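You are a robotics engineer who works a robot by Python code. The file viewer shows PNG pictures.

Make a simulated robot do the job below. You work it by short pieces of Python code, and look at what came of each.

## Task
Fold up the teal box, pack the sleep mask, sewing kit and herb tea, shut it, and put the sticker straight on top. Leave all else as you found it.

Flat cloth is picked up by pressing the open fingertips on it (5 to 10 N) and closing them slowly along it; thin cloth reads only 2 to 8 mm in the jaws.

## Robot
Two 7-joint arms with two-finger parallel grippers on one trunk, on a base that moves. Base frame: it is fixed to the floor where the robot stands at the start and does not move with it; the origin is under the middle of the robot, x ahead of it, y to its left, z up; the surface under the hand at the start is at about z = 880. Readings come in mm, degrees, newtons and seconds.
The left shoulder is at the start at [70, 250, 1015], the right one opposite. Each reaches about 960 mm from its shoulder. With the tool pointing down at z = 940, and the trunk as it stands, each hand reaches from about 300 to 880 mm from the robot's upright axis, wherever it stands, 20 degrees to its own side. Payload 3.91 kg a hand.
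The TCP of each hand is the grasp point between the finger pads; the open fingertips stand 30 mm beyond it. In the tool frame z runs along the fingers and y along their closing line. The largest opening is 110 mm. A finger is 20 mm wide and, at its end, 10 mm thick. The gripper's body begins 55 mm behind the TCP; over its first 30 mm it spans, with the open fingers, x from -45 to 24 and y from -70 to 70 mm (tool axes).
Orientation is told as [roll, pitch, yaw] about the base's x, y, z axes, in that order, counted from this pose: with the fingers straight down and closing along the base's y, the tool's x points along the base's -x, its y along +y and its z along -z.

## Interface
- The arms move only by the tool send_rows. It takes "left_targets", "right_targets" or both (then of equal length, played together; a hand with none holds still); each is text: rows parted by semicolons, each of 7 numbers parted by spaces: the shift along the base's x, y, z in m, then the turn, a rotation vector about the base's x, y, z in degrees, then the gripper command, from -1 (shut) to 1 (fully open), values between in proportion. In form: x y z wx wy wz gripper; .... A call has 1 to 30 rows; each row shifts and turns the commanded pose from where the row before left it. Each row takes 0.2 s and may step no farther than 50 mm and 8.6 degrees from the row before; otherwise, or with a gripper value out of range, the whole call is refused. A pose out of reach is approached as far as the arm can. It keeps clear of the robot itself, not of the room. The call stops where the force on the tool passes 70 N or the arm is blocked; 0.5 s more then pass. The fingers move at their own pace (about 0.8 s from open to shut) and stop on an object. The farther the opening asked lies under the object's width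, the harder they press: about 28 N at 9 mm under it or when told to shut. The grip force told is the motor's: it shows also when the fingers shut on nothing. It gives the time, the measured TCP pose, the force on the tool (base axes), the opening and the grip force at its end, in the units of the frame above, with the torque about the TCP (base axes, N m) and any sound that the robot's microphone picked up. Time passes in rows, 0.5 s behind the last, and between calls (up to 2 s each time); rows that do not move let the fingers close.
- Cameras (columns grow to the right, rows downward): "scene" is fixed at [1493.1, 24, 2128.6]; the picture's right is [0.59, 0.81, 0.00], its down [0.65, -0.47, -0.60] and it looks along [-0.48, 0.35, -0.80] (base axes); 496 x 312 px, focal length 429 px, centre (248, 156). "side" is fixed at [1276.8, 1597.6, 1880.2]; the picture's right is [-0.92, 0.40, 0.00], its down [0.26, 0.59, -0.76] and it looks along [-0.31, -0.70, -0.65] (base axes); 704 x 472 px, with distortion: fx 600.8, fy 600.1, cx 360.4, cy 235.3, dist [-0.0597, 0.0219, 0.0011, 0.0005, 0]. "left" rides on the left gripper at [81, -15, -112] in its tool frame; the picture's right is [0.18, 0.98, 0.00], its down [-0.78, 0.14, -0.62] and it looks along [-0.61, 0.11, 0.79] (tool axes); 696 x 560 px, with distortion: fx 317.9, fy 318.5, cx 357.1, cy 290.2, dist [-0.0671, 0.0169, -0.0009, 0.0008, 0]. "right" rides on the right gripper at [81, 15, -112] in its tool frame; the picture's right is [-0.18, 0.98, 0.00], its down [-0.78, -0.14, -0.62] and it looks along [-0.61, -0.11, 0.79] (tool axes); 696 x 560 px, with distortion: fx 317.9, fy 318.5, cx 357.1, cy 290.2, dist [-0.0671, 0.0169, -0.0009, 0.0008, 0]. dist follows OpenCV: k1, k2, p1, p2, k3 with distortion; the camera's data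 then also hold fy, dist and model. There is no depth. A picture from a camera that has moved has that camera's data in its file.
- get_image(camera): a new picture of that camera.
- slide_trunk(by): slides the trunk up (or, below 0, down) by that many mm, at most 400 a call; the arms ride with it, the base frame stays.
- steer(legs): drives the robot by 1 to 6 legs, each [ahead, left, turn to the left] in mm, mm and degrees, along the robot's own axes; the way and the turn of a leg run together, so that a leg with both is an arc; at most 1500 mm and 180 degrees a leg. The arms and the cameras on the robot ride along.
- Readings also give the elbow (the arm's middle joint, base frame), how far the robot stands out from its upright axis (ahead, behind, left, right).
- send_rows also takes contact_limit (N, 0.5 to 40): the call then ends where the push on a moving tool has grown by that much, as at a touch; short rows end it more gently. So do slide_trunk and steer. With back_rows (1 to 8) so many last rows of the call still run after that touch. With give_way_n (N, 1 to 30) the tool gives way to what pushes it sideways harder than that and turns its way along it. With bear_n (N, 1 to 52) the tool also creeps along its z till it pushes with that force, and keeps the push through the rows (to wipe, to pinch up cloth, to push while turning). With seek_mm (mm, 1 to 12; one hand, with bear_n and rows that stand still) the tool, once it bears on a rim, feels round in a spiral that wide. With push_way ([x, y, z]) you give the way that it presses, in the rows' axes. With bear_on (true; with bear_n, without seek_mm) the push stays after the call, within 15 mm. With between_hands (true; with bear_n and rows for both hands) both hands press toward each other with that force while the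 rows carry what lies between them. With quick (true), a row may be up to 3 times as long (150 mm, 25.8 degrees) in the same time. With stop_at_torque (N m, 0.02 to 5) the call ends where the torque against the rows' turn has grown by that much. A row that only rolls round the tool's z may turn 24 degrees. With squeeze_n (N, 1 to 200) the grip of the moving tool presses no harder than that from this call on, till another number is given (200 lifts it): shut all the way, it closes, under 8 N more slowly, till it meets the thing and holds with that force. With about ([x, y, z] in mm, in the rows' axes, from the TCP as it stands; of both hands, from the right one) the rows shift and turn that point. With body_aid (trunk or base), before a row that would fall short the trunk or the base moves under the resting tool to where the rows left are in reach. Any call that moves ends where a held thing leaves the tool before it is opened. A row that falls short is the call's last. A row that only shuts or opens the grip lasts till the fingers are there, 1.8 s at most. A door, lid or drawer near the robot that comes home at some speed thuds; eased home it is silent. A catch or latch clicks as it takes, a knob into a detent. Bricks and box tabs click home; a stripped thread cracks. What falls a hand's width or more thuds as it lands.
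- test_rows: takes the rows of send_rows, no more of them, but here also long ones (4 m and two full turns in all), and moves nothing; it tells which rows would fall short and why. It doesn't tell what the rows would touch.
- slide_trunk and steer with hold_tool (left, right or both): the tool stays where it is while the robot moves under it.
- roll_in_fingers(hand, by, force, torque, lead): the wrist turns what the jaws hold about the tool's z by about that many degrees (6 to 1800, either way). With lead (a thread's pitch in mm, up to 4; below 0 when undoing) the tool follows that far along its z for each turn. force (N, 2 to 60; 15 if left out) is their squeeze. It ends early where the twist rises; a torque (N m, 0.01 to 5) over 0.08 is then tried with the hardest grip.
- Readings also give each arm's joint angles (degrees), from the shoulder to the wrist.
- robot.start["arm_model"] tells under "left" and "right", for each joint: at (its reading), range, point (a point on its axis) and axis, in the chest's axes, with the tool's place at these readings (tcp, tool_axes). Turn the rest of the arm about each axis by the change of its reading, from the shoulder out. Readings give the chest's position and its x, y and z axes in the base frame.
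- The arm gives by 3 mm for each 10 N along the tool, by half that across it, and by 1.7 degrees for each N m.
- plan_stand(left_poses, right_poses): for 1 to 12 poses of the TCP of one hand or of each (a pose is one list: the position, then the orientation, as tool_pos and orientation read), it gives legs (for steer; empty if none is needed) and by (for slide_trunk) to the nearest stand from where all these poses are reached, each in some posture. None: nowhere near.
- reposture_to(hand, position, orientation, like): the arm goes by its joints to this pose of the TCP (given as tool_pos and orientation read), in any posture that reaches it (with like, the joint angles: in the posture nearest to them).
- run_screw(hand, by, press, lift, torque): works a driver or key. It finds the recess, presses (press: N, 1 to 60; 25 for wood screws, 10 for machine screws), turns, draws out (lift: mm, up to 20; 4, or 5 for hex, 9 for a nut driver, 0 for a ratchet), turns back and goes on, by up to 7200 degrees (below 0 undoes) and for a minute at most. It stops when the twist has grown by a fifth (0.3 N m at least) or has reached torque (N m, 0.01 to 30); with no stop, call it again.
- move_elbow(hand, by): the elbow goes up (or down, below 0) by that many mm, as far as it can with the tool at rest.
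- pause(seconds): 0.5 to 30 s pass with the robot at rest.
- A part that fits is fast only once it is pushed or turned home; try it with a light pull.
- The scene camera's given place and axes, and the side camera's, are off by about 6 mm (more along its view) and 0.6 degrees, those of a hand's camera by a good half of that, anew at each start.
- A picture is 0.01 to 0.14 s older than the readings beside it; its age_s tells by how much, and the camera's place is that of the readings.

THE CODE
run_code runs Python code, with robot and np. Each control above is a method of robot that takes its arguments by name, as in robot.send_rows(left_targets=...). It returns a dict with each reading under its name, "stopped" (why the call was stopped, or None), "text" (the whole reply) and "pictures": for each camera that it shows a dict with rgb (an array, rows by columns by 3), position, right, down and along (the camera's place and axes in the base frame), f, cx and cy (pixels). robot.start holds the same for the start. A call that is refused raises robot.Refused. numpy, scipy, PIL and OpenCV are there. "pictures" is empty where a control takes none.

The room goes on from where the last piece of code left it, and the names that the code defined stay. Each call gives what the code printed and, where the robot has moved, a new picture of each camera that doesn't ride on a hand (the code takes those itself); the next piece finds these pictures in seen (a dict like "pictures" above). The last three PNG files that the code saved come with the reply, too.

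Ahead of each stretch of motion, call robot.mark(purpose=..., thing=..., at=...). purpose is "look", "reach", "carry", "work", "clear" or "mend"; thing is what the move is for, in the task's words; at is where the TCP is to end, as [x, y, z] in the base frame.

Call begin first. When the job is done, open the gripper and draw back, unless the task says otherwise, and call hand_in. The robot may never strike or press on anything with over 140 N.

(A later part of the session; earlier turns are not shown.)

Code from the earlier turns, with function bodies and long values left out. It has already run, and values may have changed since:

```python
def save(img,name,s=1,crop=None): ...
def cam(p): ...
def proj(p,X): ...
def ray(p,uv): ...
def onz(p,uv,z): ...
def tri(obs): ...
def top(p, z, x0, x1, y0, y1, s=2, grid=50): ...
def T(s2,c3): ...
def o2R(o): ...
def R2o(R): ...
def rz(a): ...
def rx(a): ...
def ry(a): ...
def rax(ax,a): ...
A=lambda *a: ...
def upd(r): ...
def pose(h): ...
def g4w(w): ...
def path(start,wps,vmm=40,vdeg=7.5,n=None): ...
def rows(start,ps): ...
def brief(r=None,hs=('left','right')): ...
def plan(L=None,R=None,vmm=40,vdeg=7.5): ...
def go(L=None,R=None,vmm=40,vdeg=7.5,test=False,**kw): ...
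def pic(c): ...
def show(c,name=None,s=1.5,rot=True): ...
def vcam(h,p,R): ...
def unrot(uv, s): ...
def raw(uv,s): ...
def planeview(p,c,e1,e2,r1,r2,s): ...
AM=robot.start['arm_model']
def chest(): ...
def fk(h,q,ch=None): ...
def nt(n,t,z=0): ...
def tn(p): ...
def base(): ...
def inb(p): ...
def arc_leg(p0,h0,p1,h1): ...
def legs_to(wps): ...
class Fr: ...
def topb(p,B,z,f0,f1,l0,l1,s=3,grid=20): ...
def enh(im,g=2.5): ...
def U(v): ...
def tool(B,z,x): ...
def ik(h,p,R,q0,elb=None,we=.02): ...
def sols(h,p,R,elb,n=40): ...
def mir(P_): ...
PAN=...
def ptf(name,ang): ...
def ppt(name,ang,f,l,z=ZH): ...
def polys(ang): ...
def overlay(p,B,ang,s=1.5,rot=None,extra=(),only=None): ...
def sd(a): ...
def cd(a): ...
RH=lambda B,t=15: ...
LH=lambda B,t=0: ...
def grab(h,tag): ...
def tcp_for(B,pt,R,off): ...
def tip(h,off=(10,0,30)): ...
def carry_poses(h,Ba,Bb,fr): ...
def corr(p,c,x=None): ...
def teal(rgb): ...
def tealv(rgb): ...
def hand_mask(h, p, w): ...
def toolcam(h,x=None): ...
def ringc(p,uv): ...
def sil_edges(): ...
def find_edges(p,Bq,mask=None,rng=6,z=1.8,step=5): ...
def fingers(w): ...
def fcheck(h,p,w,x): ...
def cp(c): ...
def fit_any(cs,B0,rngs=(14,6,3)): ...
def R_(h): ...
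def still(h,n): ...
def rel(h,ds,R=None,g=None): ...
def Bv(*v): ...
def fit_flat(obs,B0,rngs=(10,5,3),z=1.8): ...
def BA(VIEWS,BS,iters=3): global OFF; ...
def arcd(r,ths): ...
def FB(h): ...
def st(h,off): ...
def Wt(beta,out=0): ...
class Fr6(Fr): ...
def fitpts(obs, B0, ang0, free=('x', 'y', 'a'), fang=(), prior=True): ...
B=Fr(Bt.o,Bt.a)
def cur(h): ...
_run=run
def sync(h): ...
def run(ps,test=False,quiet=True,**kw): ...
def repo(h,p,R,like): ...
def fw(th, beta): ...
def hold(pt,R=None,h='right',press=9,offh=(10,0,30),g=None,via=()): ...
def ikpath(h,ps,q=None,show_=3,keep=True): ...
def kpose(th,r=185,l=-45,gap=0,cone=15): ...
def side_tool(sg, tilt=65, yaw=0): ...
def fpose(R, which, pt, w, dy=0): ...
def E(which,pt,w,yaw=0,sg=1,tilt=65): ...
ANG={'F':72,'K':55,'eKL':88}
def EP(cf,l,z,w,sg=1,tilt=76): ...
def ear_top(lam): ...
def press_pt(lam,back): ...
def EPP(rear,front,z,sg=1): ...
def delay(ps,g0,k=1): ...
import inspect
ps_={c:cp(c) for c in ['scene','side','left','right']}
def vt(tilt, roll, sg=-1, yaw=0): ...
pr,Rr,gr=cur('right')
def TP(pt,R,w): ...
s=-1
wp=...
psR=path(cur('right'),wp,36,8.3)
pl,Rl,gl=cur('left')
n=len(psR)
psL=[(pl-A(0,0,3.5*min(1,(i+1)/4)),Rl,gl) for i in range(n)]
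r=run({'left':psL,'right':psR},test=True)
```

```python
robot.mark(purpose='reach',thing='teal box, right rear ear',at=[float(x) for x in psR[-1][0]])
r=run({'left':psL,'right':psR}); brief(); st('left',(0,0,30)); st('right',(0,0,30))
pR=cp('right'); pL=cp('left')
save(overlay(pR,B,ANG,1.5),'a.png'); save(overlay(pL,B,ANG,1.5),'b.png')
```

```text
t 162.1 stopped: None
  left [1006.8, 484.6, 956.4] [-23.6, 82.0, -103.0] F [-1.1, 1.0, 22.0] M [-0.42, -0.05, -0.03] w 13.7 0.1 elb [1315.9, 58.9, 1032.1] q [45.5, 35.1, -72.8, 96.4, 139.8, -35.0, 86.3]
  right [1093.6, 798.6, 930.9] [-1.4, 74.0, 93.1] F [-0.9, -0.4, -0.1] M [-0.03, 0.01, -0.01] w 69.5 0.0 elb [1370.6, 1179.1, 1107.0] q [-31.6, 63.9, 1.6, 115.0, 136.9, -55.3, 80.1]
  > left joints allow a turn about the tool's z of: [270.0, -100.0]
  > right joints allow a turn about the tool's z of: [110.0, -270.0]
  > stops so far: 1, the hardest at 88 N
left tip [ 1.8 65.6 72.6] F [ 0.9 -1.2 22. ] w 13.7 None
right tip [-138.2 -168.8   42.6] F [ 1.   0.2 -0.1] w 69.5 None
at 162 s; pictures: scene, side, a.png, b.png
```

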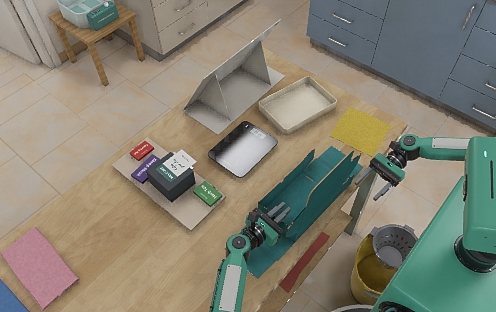

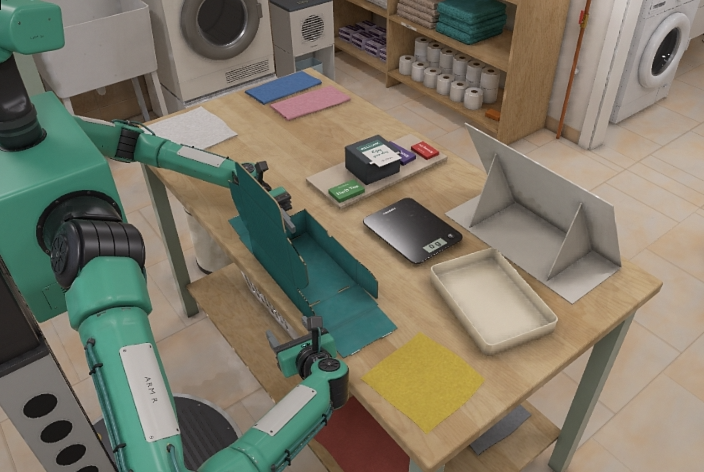

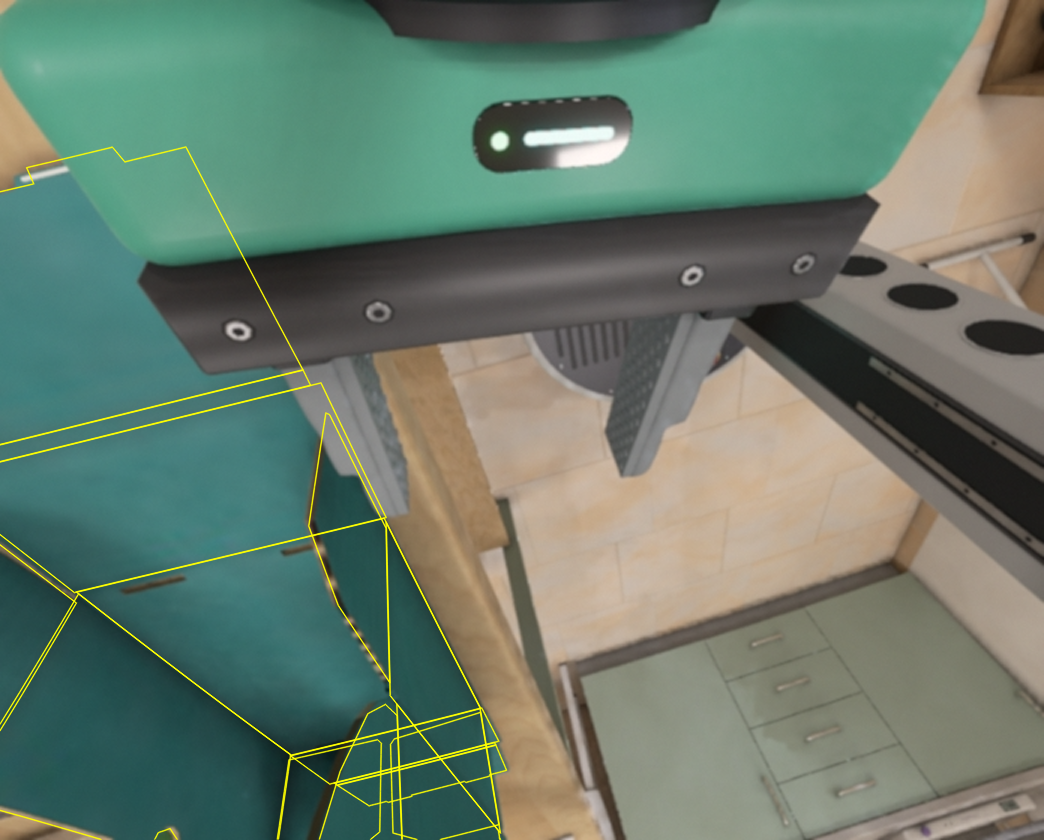

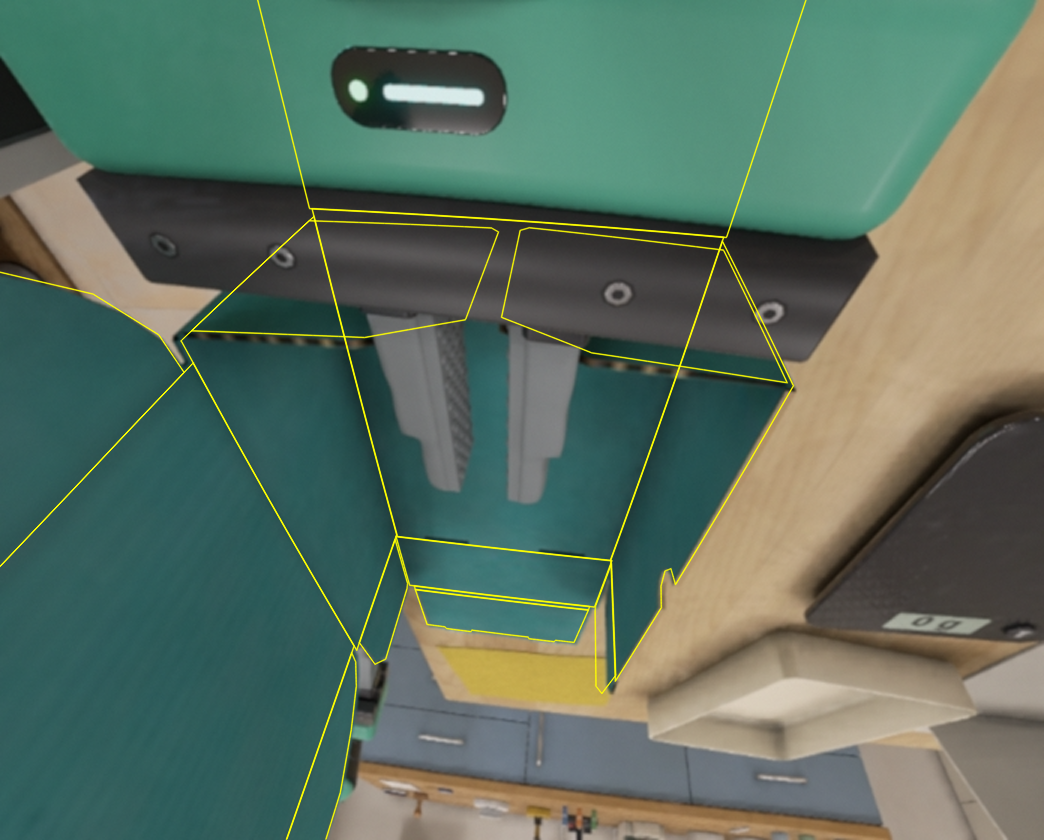

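```python
wp1=[E(1,(-88,-167,45),70,3,-1,76),E(1,(-72,-162,45),72,0,-1,78),E(1,(-55,-153,45),76,0,-1,78),E(1,(-43,-138,45),80,0,-1,78),E(1,(-38,-120,45),80,0,-1,78),E(1,(-36,-98,45),80,0,-1,78)]
wp2=[E(1,(-37,-90,45),62,0,-1,78),E(1,(-40,-80,45),47,0,-1,78),E(1,(-49,-73,45),34,0,-1,78),E(1,(-61,-72,45),21,0,-1,78),E(1,(-73.5,-72,45),7,0,-1,78)]
ps1=path(cur('right'),wp1,16)
ps=delay(ps1+wp2+[wp2[-1]],cur('right')[2])
print(len(ps))
robot.mark(purpose='work',thing='teal box, right rear ear',at=[float(x) for x in ps[-1][0]])
r=run({'right':ps}); brief(hs=('right',)); st('left',(0,0,30)); st('right',(0,0,30))
pR=cp('right'); save(overlay(pR,B,dict(ANG,eKR=170),1.5),'a.png')
```

```text
14
t 165.5 stopped: None
  right [1047.1, 693.1, 930.2] [-0.6, 78.0, 99.8] F [-1.0, -0.8, 0.3] M [0.0, 0.06, -0.12] w 9.1 4.6 elb [1297.5, 1109.9, 1019.5] q [-1.4, 52.8, -21.2, 109.5, 126.5, -57.8, 91.4]
  > right joints allow a turn about the tool's z of: [110.0, -270.0]
  > stops so far: 1, the hardest at 88 N
left tip [ 1.7 65.7 72.5] F [-0.2 -0.2 21.4] w 13.7 None
right tip [-76.1 -72.9  44. ] F [1.1 0.6 0.3] w 9.1 None
at 166 s; pictures: scene, side, a.png
```

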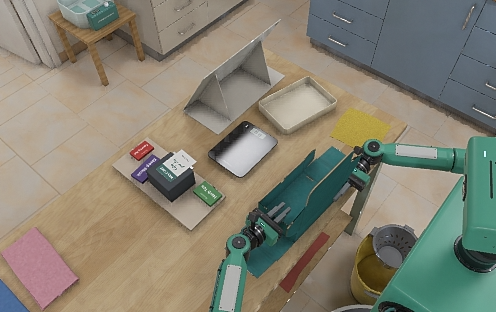

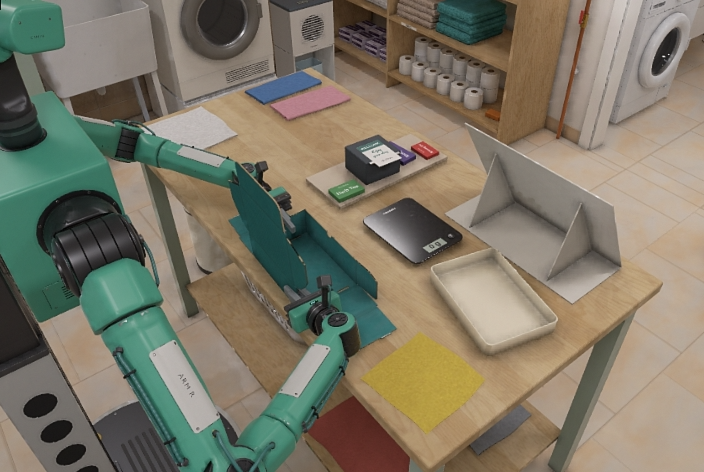

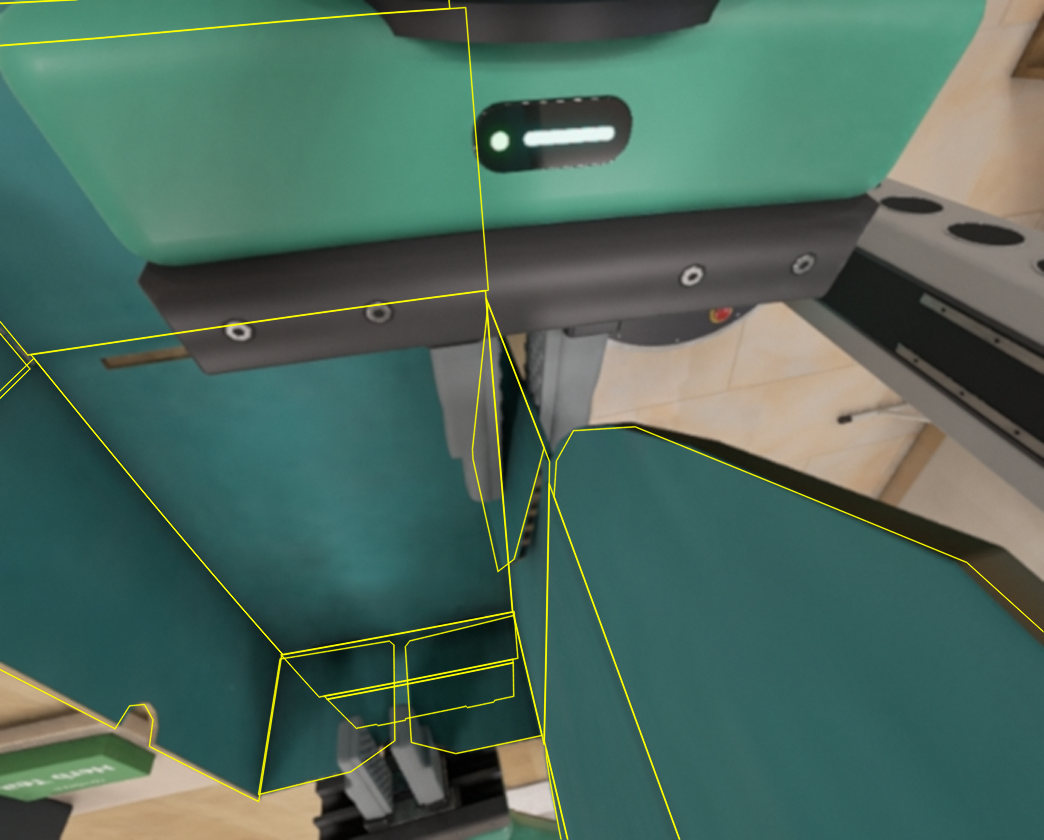

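```python
wpa=[E(1,(-67,-90,46),20,0,-1,78),E(1,(-64,-128,48),24,0,-1,77),E(1,(-45,-170,50),26,0,-1,75),E(1,(20,-205,50),28,-2,-1,73),E(-1,(85,-208,48),30,-5,-1,72),E(-1,(108,-198,46),30,-7,-1,72),E(-1,(112,-172,44),32,-7,-1,72)]
wpb=[E(-1,(92,-165,44),45,-4,-1,72),E(-1,(72,-162,44),58,0,-1,72),E(-1,(54,-153,44),70,0,-1,72),E(-1,(42,-138,44),80,0,-1,72),E(-1,(37,-120,44),80,0,-1,72),E(-1,(35,-98,44),80,0,-1,72)]
wpc=[E(-1,(36,-90,44),62,0,-1,72),E(-1,(39,-80,43),46,0,-1,72),E(-1,(48,-72,43),33,0,-1,72),E(-1,(60,-70,42),20,0,-1,72),E(-1,(72.5,-70,42),7,0,-1,72)]
pa=path(cur('right'),wpa,32); pb=path(pa[-1],wpb,17)
ps=delay(pa+pb+wpc+[wpc[-1]],cur('right')[2]); print(len(ps))
r=run({'right':ps},test=True)
```

```text
25
25 rows; every row is in reach
at 166 s; pictures: scene, side
```

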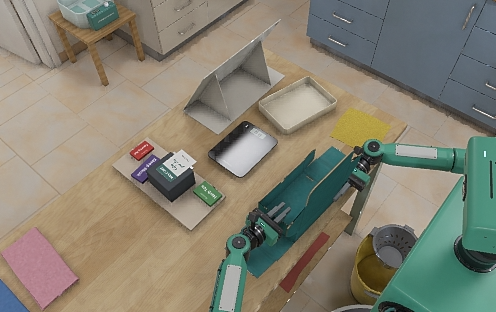

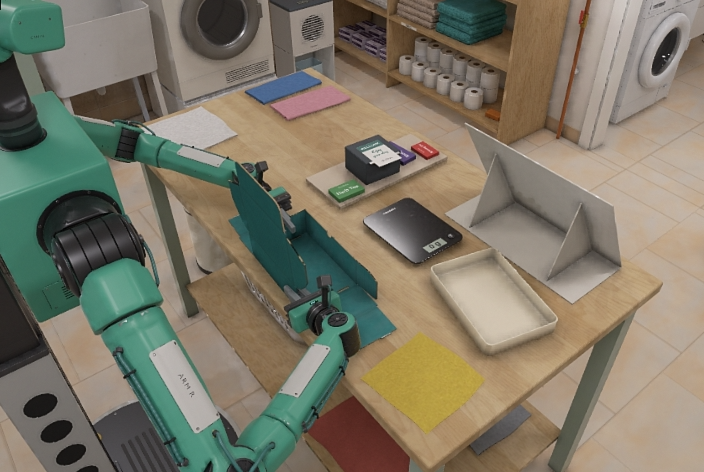

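```python
robot.mark(purpose='work',thing='teal box, right front ear',at=[float(x) for x in ps[-1][0]])
r=run({'right':ps}); brief(hs=('right',)); st('left',(0,0,30)); st('right',(0,0,30))
pR=cp('right'); save(overlay(pR,B,dict(ANG,eKR=88,eFR=175),1.5),'a.png')
pL=cp('left'); save(overlay(pL,B,dict(ANG,eKR=88,eFR=175),3),'b.png',1,crop=(600,900,1500,1500))
```

```text
t 171.2 stopped: None
  right [899.8, 661.6, 932.9] [-0.4, 72.2, 100.7] F [1.0, 0.0, -0.6] M [0.0, 0.0, 0.22] w 9.5 5.8 elb [1183.2, 1028.3, 995.9] q [24.6, 42.3, -29.8, 86.8, 118.0, -69.3, 98.3]
  > right joints allow a turn about the tool's z of: [80.0, -270.0]
  > stops so far: 1, the hardest at 88 N
left tip [ 1.4 66.  72.5] F [ 0.3  0.  21.1] w 14.2 None
right tip [ 74.1 -69.8  43.7] F [-1.   0.2 -0.6] w 9.5 None
at 171 s; pictures: scene, side, a.png, b.png
```

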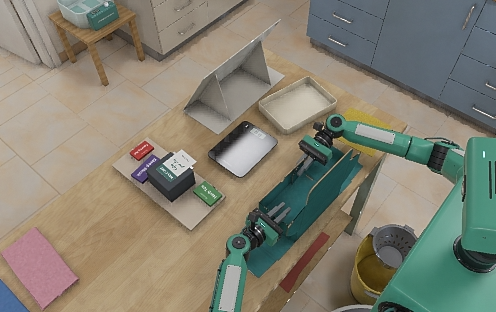

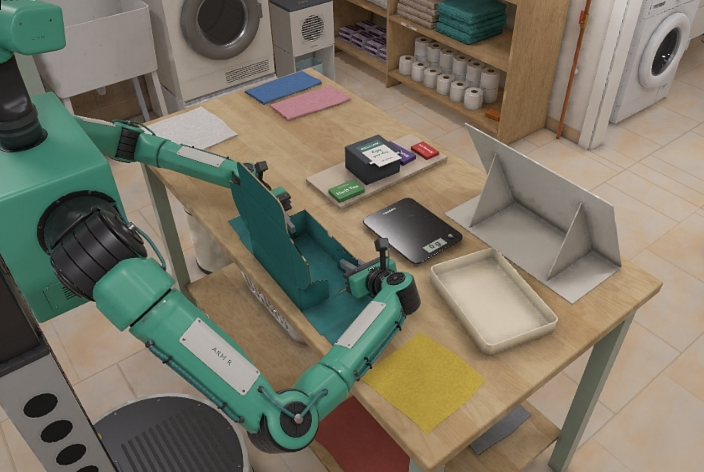

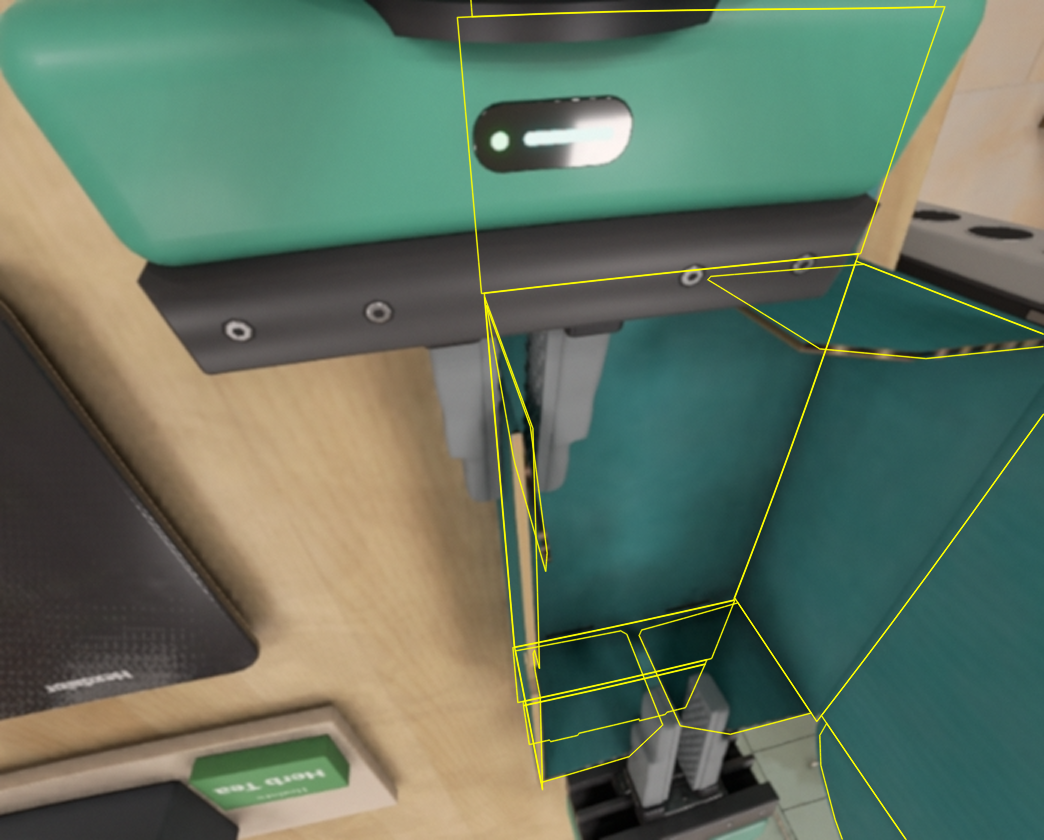

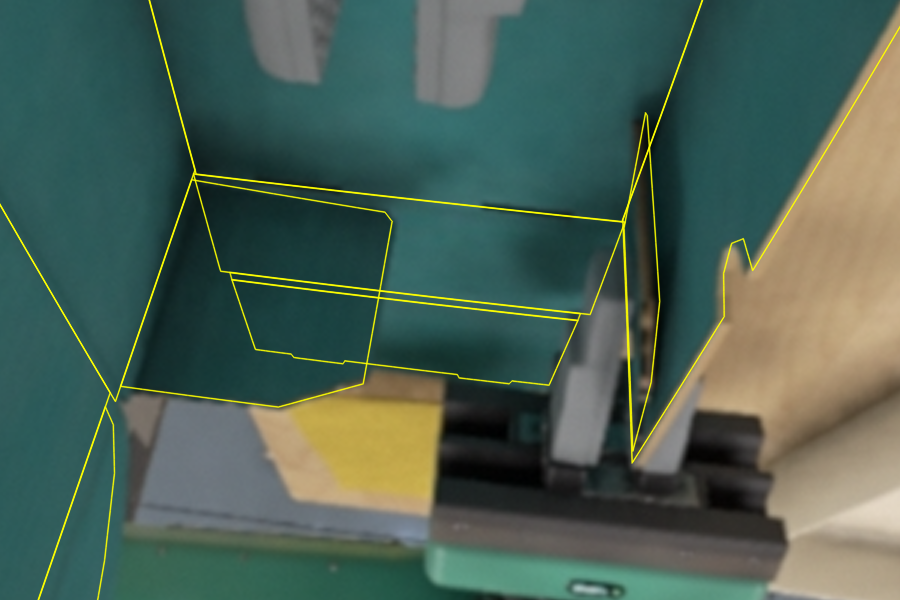

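```python
def VT(tilt=0,yaw=0,sg=-1):
    # vertical hand; yaw 0: camera toward the box middle; yaw 90: camera toward the front; tilt leans the wrist outward
    z=A(0,-sg*sd(tilt),-cd(tilt)); x0=A(0,-sg*cd(tilt),sd(tilt)); x=cd(yaw)*x0+sd(yaw)*A(1,0,0)
    return tool(B,z,x)
def NS(f,l,z,tilt=0,w=1,sg=-1): R=VT(tilt,0,sg); return (tcp_for(B,(f,l,z),R,(10,0,30)),R,g4w(w))
wpa=[E(-1,(66,-90,44),20,0,-1,72),E(-1,(63,-128,48),22,0,-1,68),TP((55,-190,55),VT(48),12),TP((30,-255,45),VT(22),4),NS(8,-287,22,0,2)]
pa=path(cur('right'),wpa,36,8.3); print(len(pa))
run({'right':pa},test=True); q=ikpath('right',pa)
chk=[NS(8,-279,1),NS(8,-272,30,20),TP((10,-240,95),VT(15,30),1),TP((12,-170,140),VT(5,70),1),TP((15,-125,148),VT(0,90),1),TP((15,-75,125),VT(0,90),20),TP((15,-90,90),VT(0,90),60),TP((15,-114,20),VT(0,90),10)]
pc=path(pa[-1],chk,40,8); q=ikpath('right',pc,q)
r=robot.test_rows(right_targets=rows_of('right',pa[-1:]+chk)) if 'rows_of' in globals() else None
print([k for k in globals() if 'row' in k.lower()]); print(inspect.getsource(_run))
```

```text
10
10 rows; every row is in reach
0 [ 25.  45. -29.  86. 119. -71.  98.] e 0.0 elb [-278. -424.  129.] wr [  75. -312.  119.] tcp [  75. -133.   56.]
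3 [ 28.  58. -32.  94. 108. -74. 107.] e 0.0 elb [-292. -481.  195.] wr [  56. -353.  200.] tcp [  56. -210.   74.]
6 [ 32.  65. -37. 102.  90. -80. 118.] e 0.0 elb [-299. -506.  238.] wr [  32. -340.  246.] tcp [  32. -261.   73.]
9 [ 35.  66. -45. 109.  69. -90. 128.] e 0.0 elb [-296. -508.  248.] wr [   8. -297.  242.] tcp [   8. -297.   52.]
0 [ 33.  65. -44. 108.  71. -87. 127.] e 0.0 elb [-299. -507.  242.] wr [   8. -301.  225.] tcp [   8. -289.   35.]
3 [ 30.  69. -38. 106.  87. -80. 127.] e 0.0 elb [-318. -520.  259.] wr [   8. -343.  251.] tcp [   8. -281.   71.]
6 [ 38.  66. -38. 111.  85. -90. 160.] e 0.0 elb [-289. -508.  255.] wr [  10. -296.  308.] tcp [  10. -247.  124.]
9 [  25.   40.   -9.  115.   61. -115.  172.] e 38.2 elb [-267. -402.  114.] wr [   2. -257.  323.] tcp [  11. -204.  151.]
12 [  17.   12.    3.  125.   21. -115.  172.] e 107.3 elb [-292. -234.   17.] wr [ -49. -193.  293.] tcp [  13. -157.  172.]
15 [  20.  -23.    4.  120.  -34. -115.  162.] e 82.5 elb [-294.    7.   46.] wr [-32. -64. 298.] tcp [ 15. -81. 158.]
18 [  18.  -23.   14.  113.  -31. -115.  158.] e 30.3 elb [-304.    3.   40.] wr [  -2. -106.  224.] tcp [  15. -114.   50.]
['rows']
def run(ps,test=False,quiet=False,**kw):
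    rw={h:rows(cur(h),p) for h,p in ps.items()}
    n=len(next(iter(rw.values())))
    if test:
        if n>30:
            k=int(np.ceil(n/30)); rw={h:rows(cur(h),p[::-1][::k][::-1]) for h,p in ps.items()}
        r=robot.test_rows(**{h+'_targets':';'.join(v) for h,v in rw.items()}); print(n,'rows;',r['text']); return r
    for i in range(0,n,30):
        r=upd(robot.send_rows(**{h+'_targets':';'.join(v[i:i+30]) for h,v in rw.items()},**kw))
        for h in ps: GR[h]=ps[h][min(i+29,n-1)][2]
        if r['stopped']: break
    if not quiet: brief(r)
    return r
at 171 s; pictures: scene, side
```

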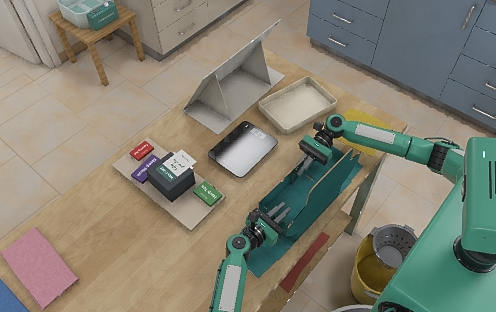

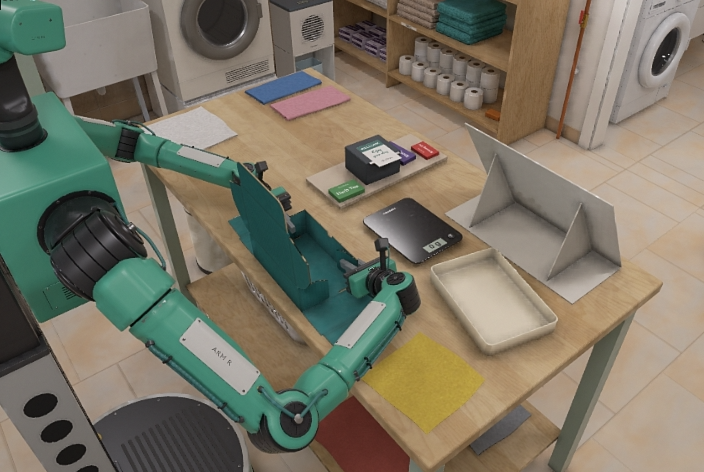

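```python
chk=[NS(8,-279,1),NS(8,-272,30,20),TP((15,-240,95),VT(15,-30),1),TP((28,-170,140),VT(8,-70),1),TP((35,-125,148),VT(3,-90),1),TP((35,-75,125),VT(0,-90),20),TP((35,-90,90),VT(0,-90),60),TP((35,-114,20),VT(0,-90),10)]
pc=path(pa[-1],chk,40,8); q=ikpath('right',pa,show_=20); q=ikpath('right',pc,q,show_=2)
r=run({'right':pa[1::2]+pc},test=True)
```

```text
0 [ 25.  45. -29.  86. 119. -71.  98.] e 0.0 elb [-278. -424.  129.] wr [  75. -312.  119.] tcp [  75. -133.   56.]
9 [ 35.  66. -45. 109.  69. -90. 128.] e 0.0 elb [-296. -508.  248.] wr [   8. -297.  242.] tcp [   8. -297.   52.]
0 [ 33.  65. -44. 108.  71. -87. 127.] e 0.0 elb [-299. -507.  242.] wr [   8. -301.  225.] tcp [   8. -289.   35.]
2 [ 29.  69. -38. 104.  87. -78. 118.] e 0.0 elb [-322. -521.  257.] wr [   8. -354.  233.] tcp [   8. -292.   54.]
4 [ 33.  68. -38. 108.  86. -84. 108.] e 0.0 elb [-306. -516.  257.] wr [  12. -327.  270.] tcp [  11. -270.   89.]
6 [ 39.  65. -39. 110.  85. -90.  99.] e 0.0 elb [-285. -507.  255.] wr [  15. -296.  308.] tcp [  15. -247.  124.]
8 [ 44.  61. -41. 111.  82. -95.  88.] e 0.0 elb [-256. -490.  248.] wr [  22. -259.  328.] tcp [  20. -219.  142.]
10 [  49.   57.  -44.  112.   80. -100.   78.] e 0.0 elb [-227. -472.  244.] wr [  27. -221.  347.] tcp [  25. -190.  160.]
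12 [  54.   52.  -48.  112.   78. -104.   68.] e 0.0 elb [-195. -448.  243.] wr [  31. -179.  361.] tcp [  30. -158.  173.]
14 [  58.   45.  -52.  112.   75. -108.   60.] e 0.0 elb [-160. -415.  241.] wr [  35. -125.  363.] tcp [  35. -117.  174.]
16 [  56.   42.  -57.  110.   69. -106.   61.] e 0.0 elb [-152. -393.  219.] wr [ 35. -88. 314.] tcp [ 35. -88. 124.]
18 [ 50.  45. -60. 107.  63. -98.  57.] e 0.0 elb [-182. -411.  200.] wr [  35. -114.  240.] tcp [  35. -114.   50.]
24 rows; every row is in reach
at 171 s; pictures: scene, side
```

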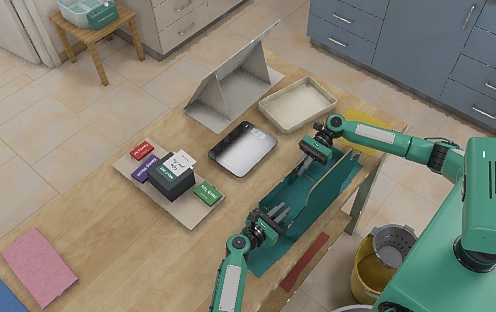

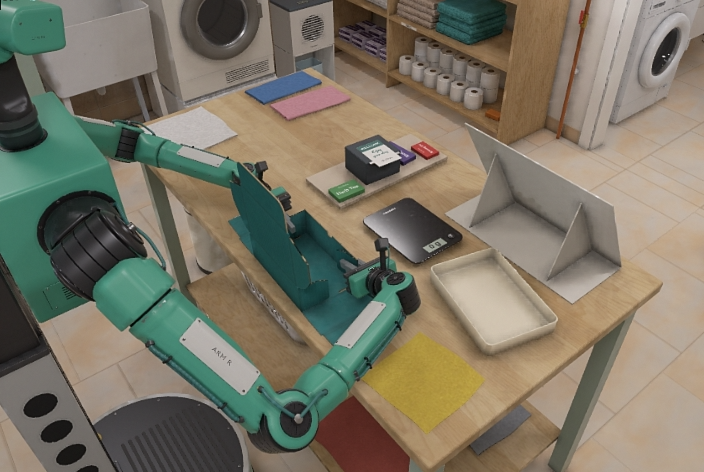

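```python
wpa=[E(-1,(66,-90,44),20,0,-1,72),E(-1,(63,-128,48),22,0,-1,68),TP((55,-190,55),VT(48),12),TP((30,-255,45),VT(22),4),NS(10,-286,22,4,1),NS(8,-286,7,0,1)]
pa=path(cur('right'),wpa,36,8.3); print(len(pa))
robot.mark(purpose='reach',thing='teal box, right side wall',at=[float(x) for x in pa[-1][0]])
r=run({'right':pa}); brief(hs=('right',)); st('left',(0,0,30)); st('right',(10,0,30))
ANG.update(eKR=88,eFR=88)
pR=cp('right'); save(overlay(pR,B,ANG,1.5),'a.png')
pL=cp('left'); save(overlay(pL,B,ANG,3),'b.png',1,crop=(600,900,1500,1500))
pS=cp('side'); save(overlay(pS,B,ANG,4),'c.png',1,crop=(900,800,1800,1550))
```

```text
10
t 173.7 stopped: None
  right [926.5, 869.6, 916.1] [0.1, 0.1, 100.5] F [0.4, 0.2, 0.6] M [0.03, -0.02, -0.02] w 0.0 19.9 elb [1188.5, 1134.1, 1125.2] q [34.2, 65.7, -45.3, 108.0, 68.4, -88.2, 127.5]
  > right joints allow a turn about the tool's z of: [60.0, -300.0]
  > stops so far: 1, the hardest at 88 N
left tip [ 1.2 65.5 73.1] F [ 0.1  1.4 21.3] w 14.1 None
right tip [  10.1 -287.8    6.1] F [-0.4 -0.1  0.6] w 0.0 None
at 174 s; pictures: scene, side, a.png, b.png, c.png
```

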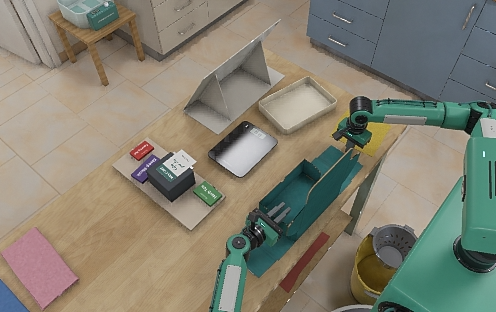

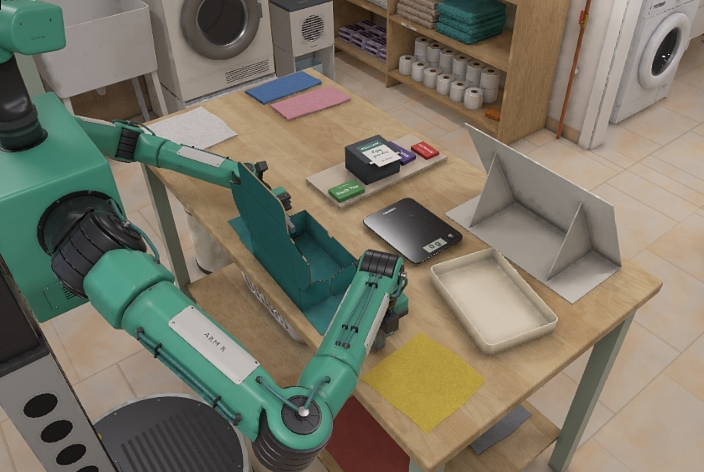

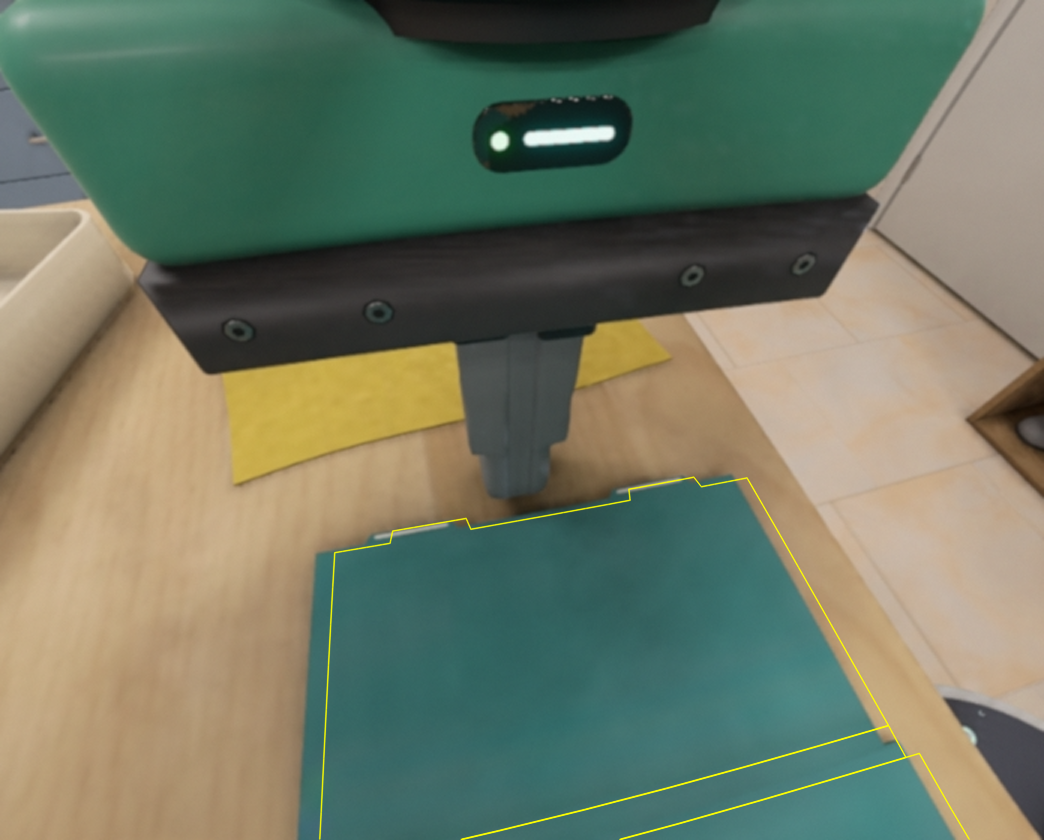

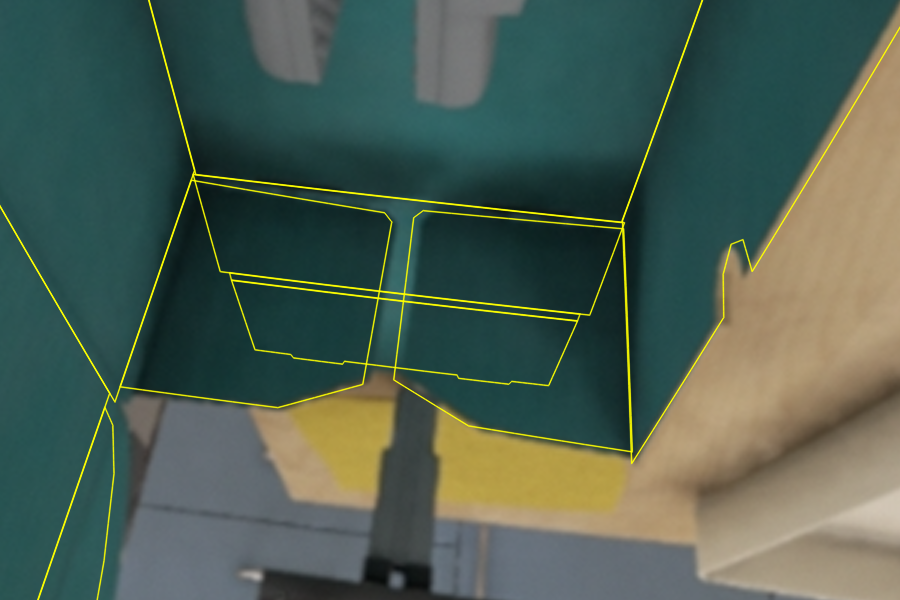

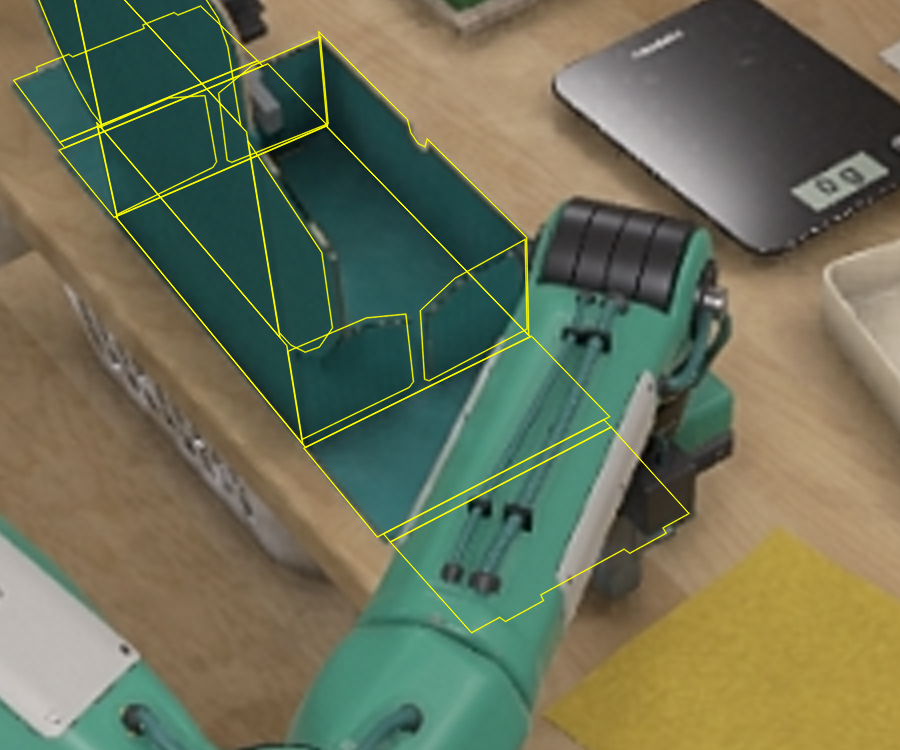

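```python
B=Fr(B.w((1.7,0,0)),B.a+0.85)
sync('right')
robot.mark(purpose='reach',thing='teal box, right side wall',at=[float(x) for x in NS(4,-279,1)[0]])
ps=path(cur('right'),[NS(5,-285,2.5,0,0.5),NS(5,-284,-2,0,0.5)],2.0)
r=run({'right':ps},contact_limit=1.5); st('right',(10,0,30))
```

```text
> stopped in row 5 (right hand): the force on the tool changed by as much as was asked; the commanded pose now lies on the row's line, as far along as the tool got
right tip [   4.9 -283.1    0.9] F [0.3 0.6 0.3] w 0.0 stopped in row 5 (right hand): the force on the tool changed by as much as was asked; the commanded pose now lies on the row's line, as far along as the tool got
at 175 s; pictures: scene, side
```

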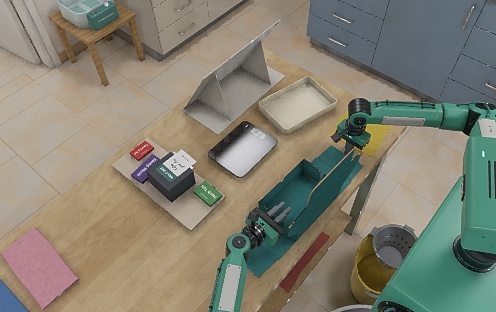

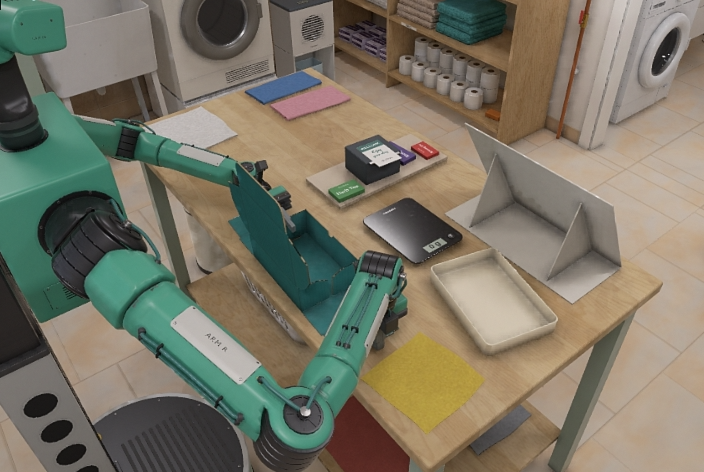

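```python
ps=rel('right',[Bv(0,1.5,-.3)]+[Bv(0,1.2,0)]*6)
r=run({'right':ps},contact_limit=4.5); st('right',(10,0,30)); st('left',(0,0,30))
pR=cp('right'); save(overlay(pR,B,ANG,3),'a.png',1,crop=(500,750,1700,1450))
```

```text
> stopped in row 4 (right hand): the force on the tool changed by as much as was asked; the commanded pose now lies on the row's line, as far along as the tool got
right tip [   4.3 -281.    -0.6] F [-0.2  0.5  0. ] w 0.0 stopped in row 4 (right hand): the force on the tool changed by as much as was asked; the commanded pose now lies on the row's line, as far along as the tool got
left tip [ 2.1 64.8 75.8] F [-0.8 -0.1  4.2] w 16.8 stopped in row 4 (right hand): the force on the tool changed by as much as was asked; the commanded pose now lies on the row's line, as far along as the tool got
at 177 s; pictures: scene, side, a.png
```

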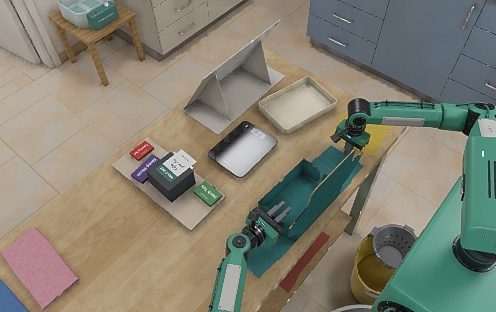

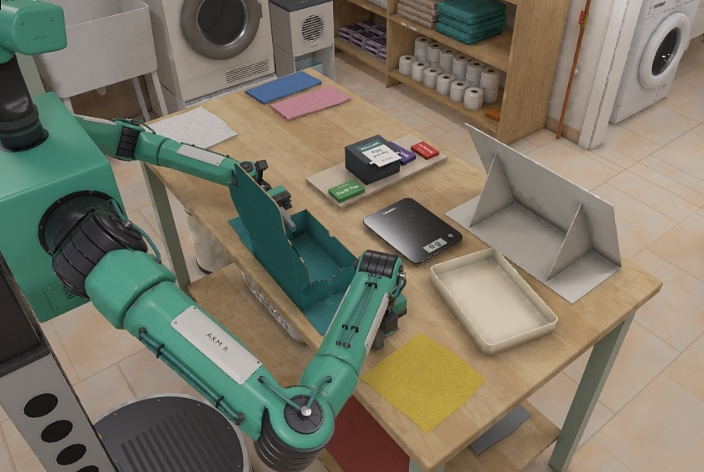

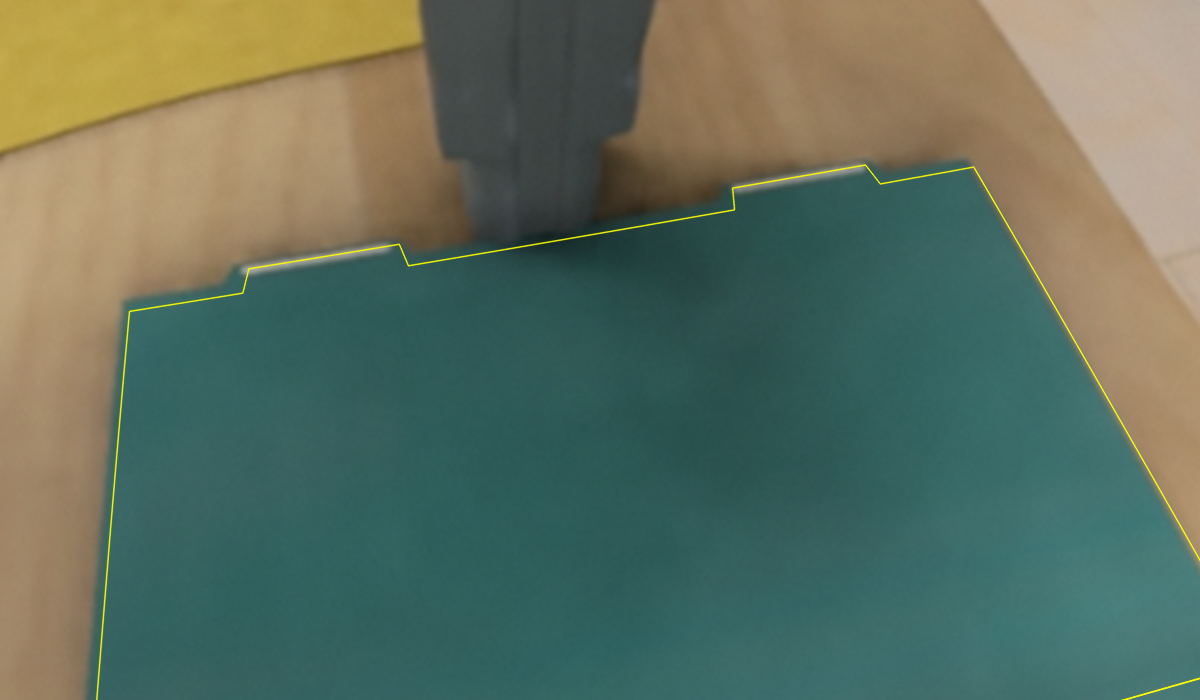

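```python
sync('left'); sync('right')
robot.mark(purpose='work',thing='teal box, right side wall',at=[float(x) for x in NS(4,-272,30,20)[0]])
psL=rel('left',[A(0,0,-2.5),A(0,0,-2.5),A(0,0,0),A(0,0,0),A(0,0,0)])
psR=rel('right',[A(0,0,0),A(0,0,0),Bv(0,1.4,0),A(0,0,0),A(0,0,0)])
r=run({'left':psL,'right':psR}); st('right',(10,0,30)); st('left',(0,0,30))
```

```text
right tip [   4.2 -281.    -0.6] F [ 0.2 -3.3  3.1] w 0.0 None
left tip [ 2.9 64.8 74.3] F [-2.1  1.1 13.4] w 15.2 None
at 178 s; pictures: scene, side
```

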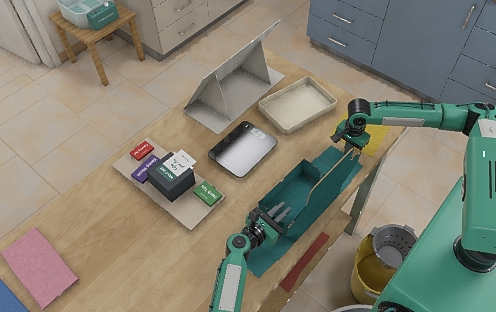

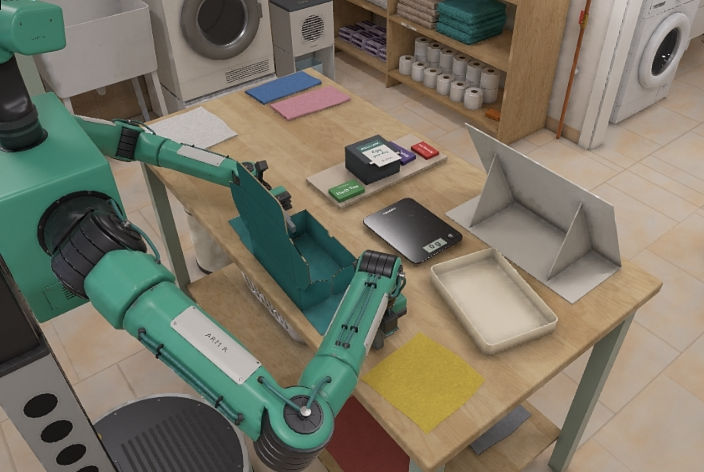

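```python
pc_,Rc_,gc_=cur('right'); t0=B.b(pc_+Rc_@A(10,0,30)); print(t0)
dR=VT(0).T@Rc_
prof=[(0,0,0),(0,.4,0),(0,.8,0),(1.5,1.0,0),(4,1.2,0),(8,1.5,2),(13,2.2,6),(19,3.4,11),(25,5.0,16),(32,7.6,21),(40,12,25)]
psR=[]
for h,i_,ta in prof:
    R_=VT(ta)@dR; psR.append((tcp_for(B,t0+A(0,i_,h),R_,(10,0,30)),R_,gc_))
psL=rel('left',[A(0,0,-2.5),A(0,0,-2.0)]+[A(0,0,0)]*(len(psR)-2))
r=run({'left':psL,'right':psR}); st('right',(10,0,30)); st('left',(0,0,30))
pR=cp('right'); save(overlay(pR,B,dict(ANG,OR=12),1.5),'a.png')
pS=cp('side'); save(overlay(pS,B,dict(ANG,OR=12),4),'c.png',1,crop=(900,800,1800,1550))
```

```text
[   4.26936083 -279.63935938   -0.59981723]
right tip [   3.5 -268.1   39.7] F [0.5 0.5 0.9] w 0.0 None
left tip [ 2.4 63.4 71.4] F [-1.8  0.1 18.6] w 14.1 None
at 180 s; pictures: scene, side, a.png, c.png
```

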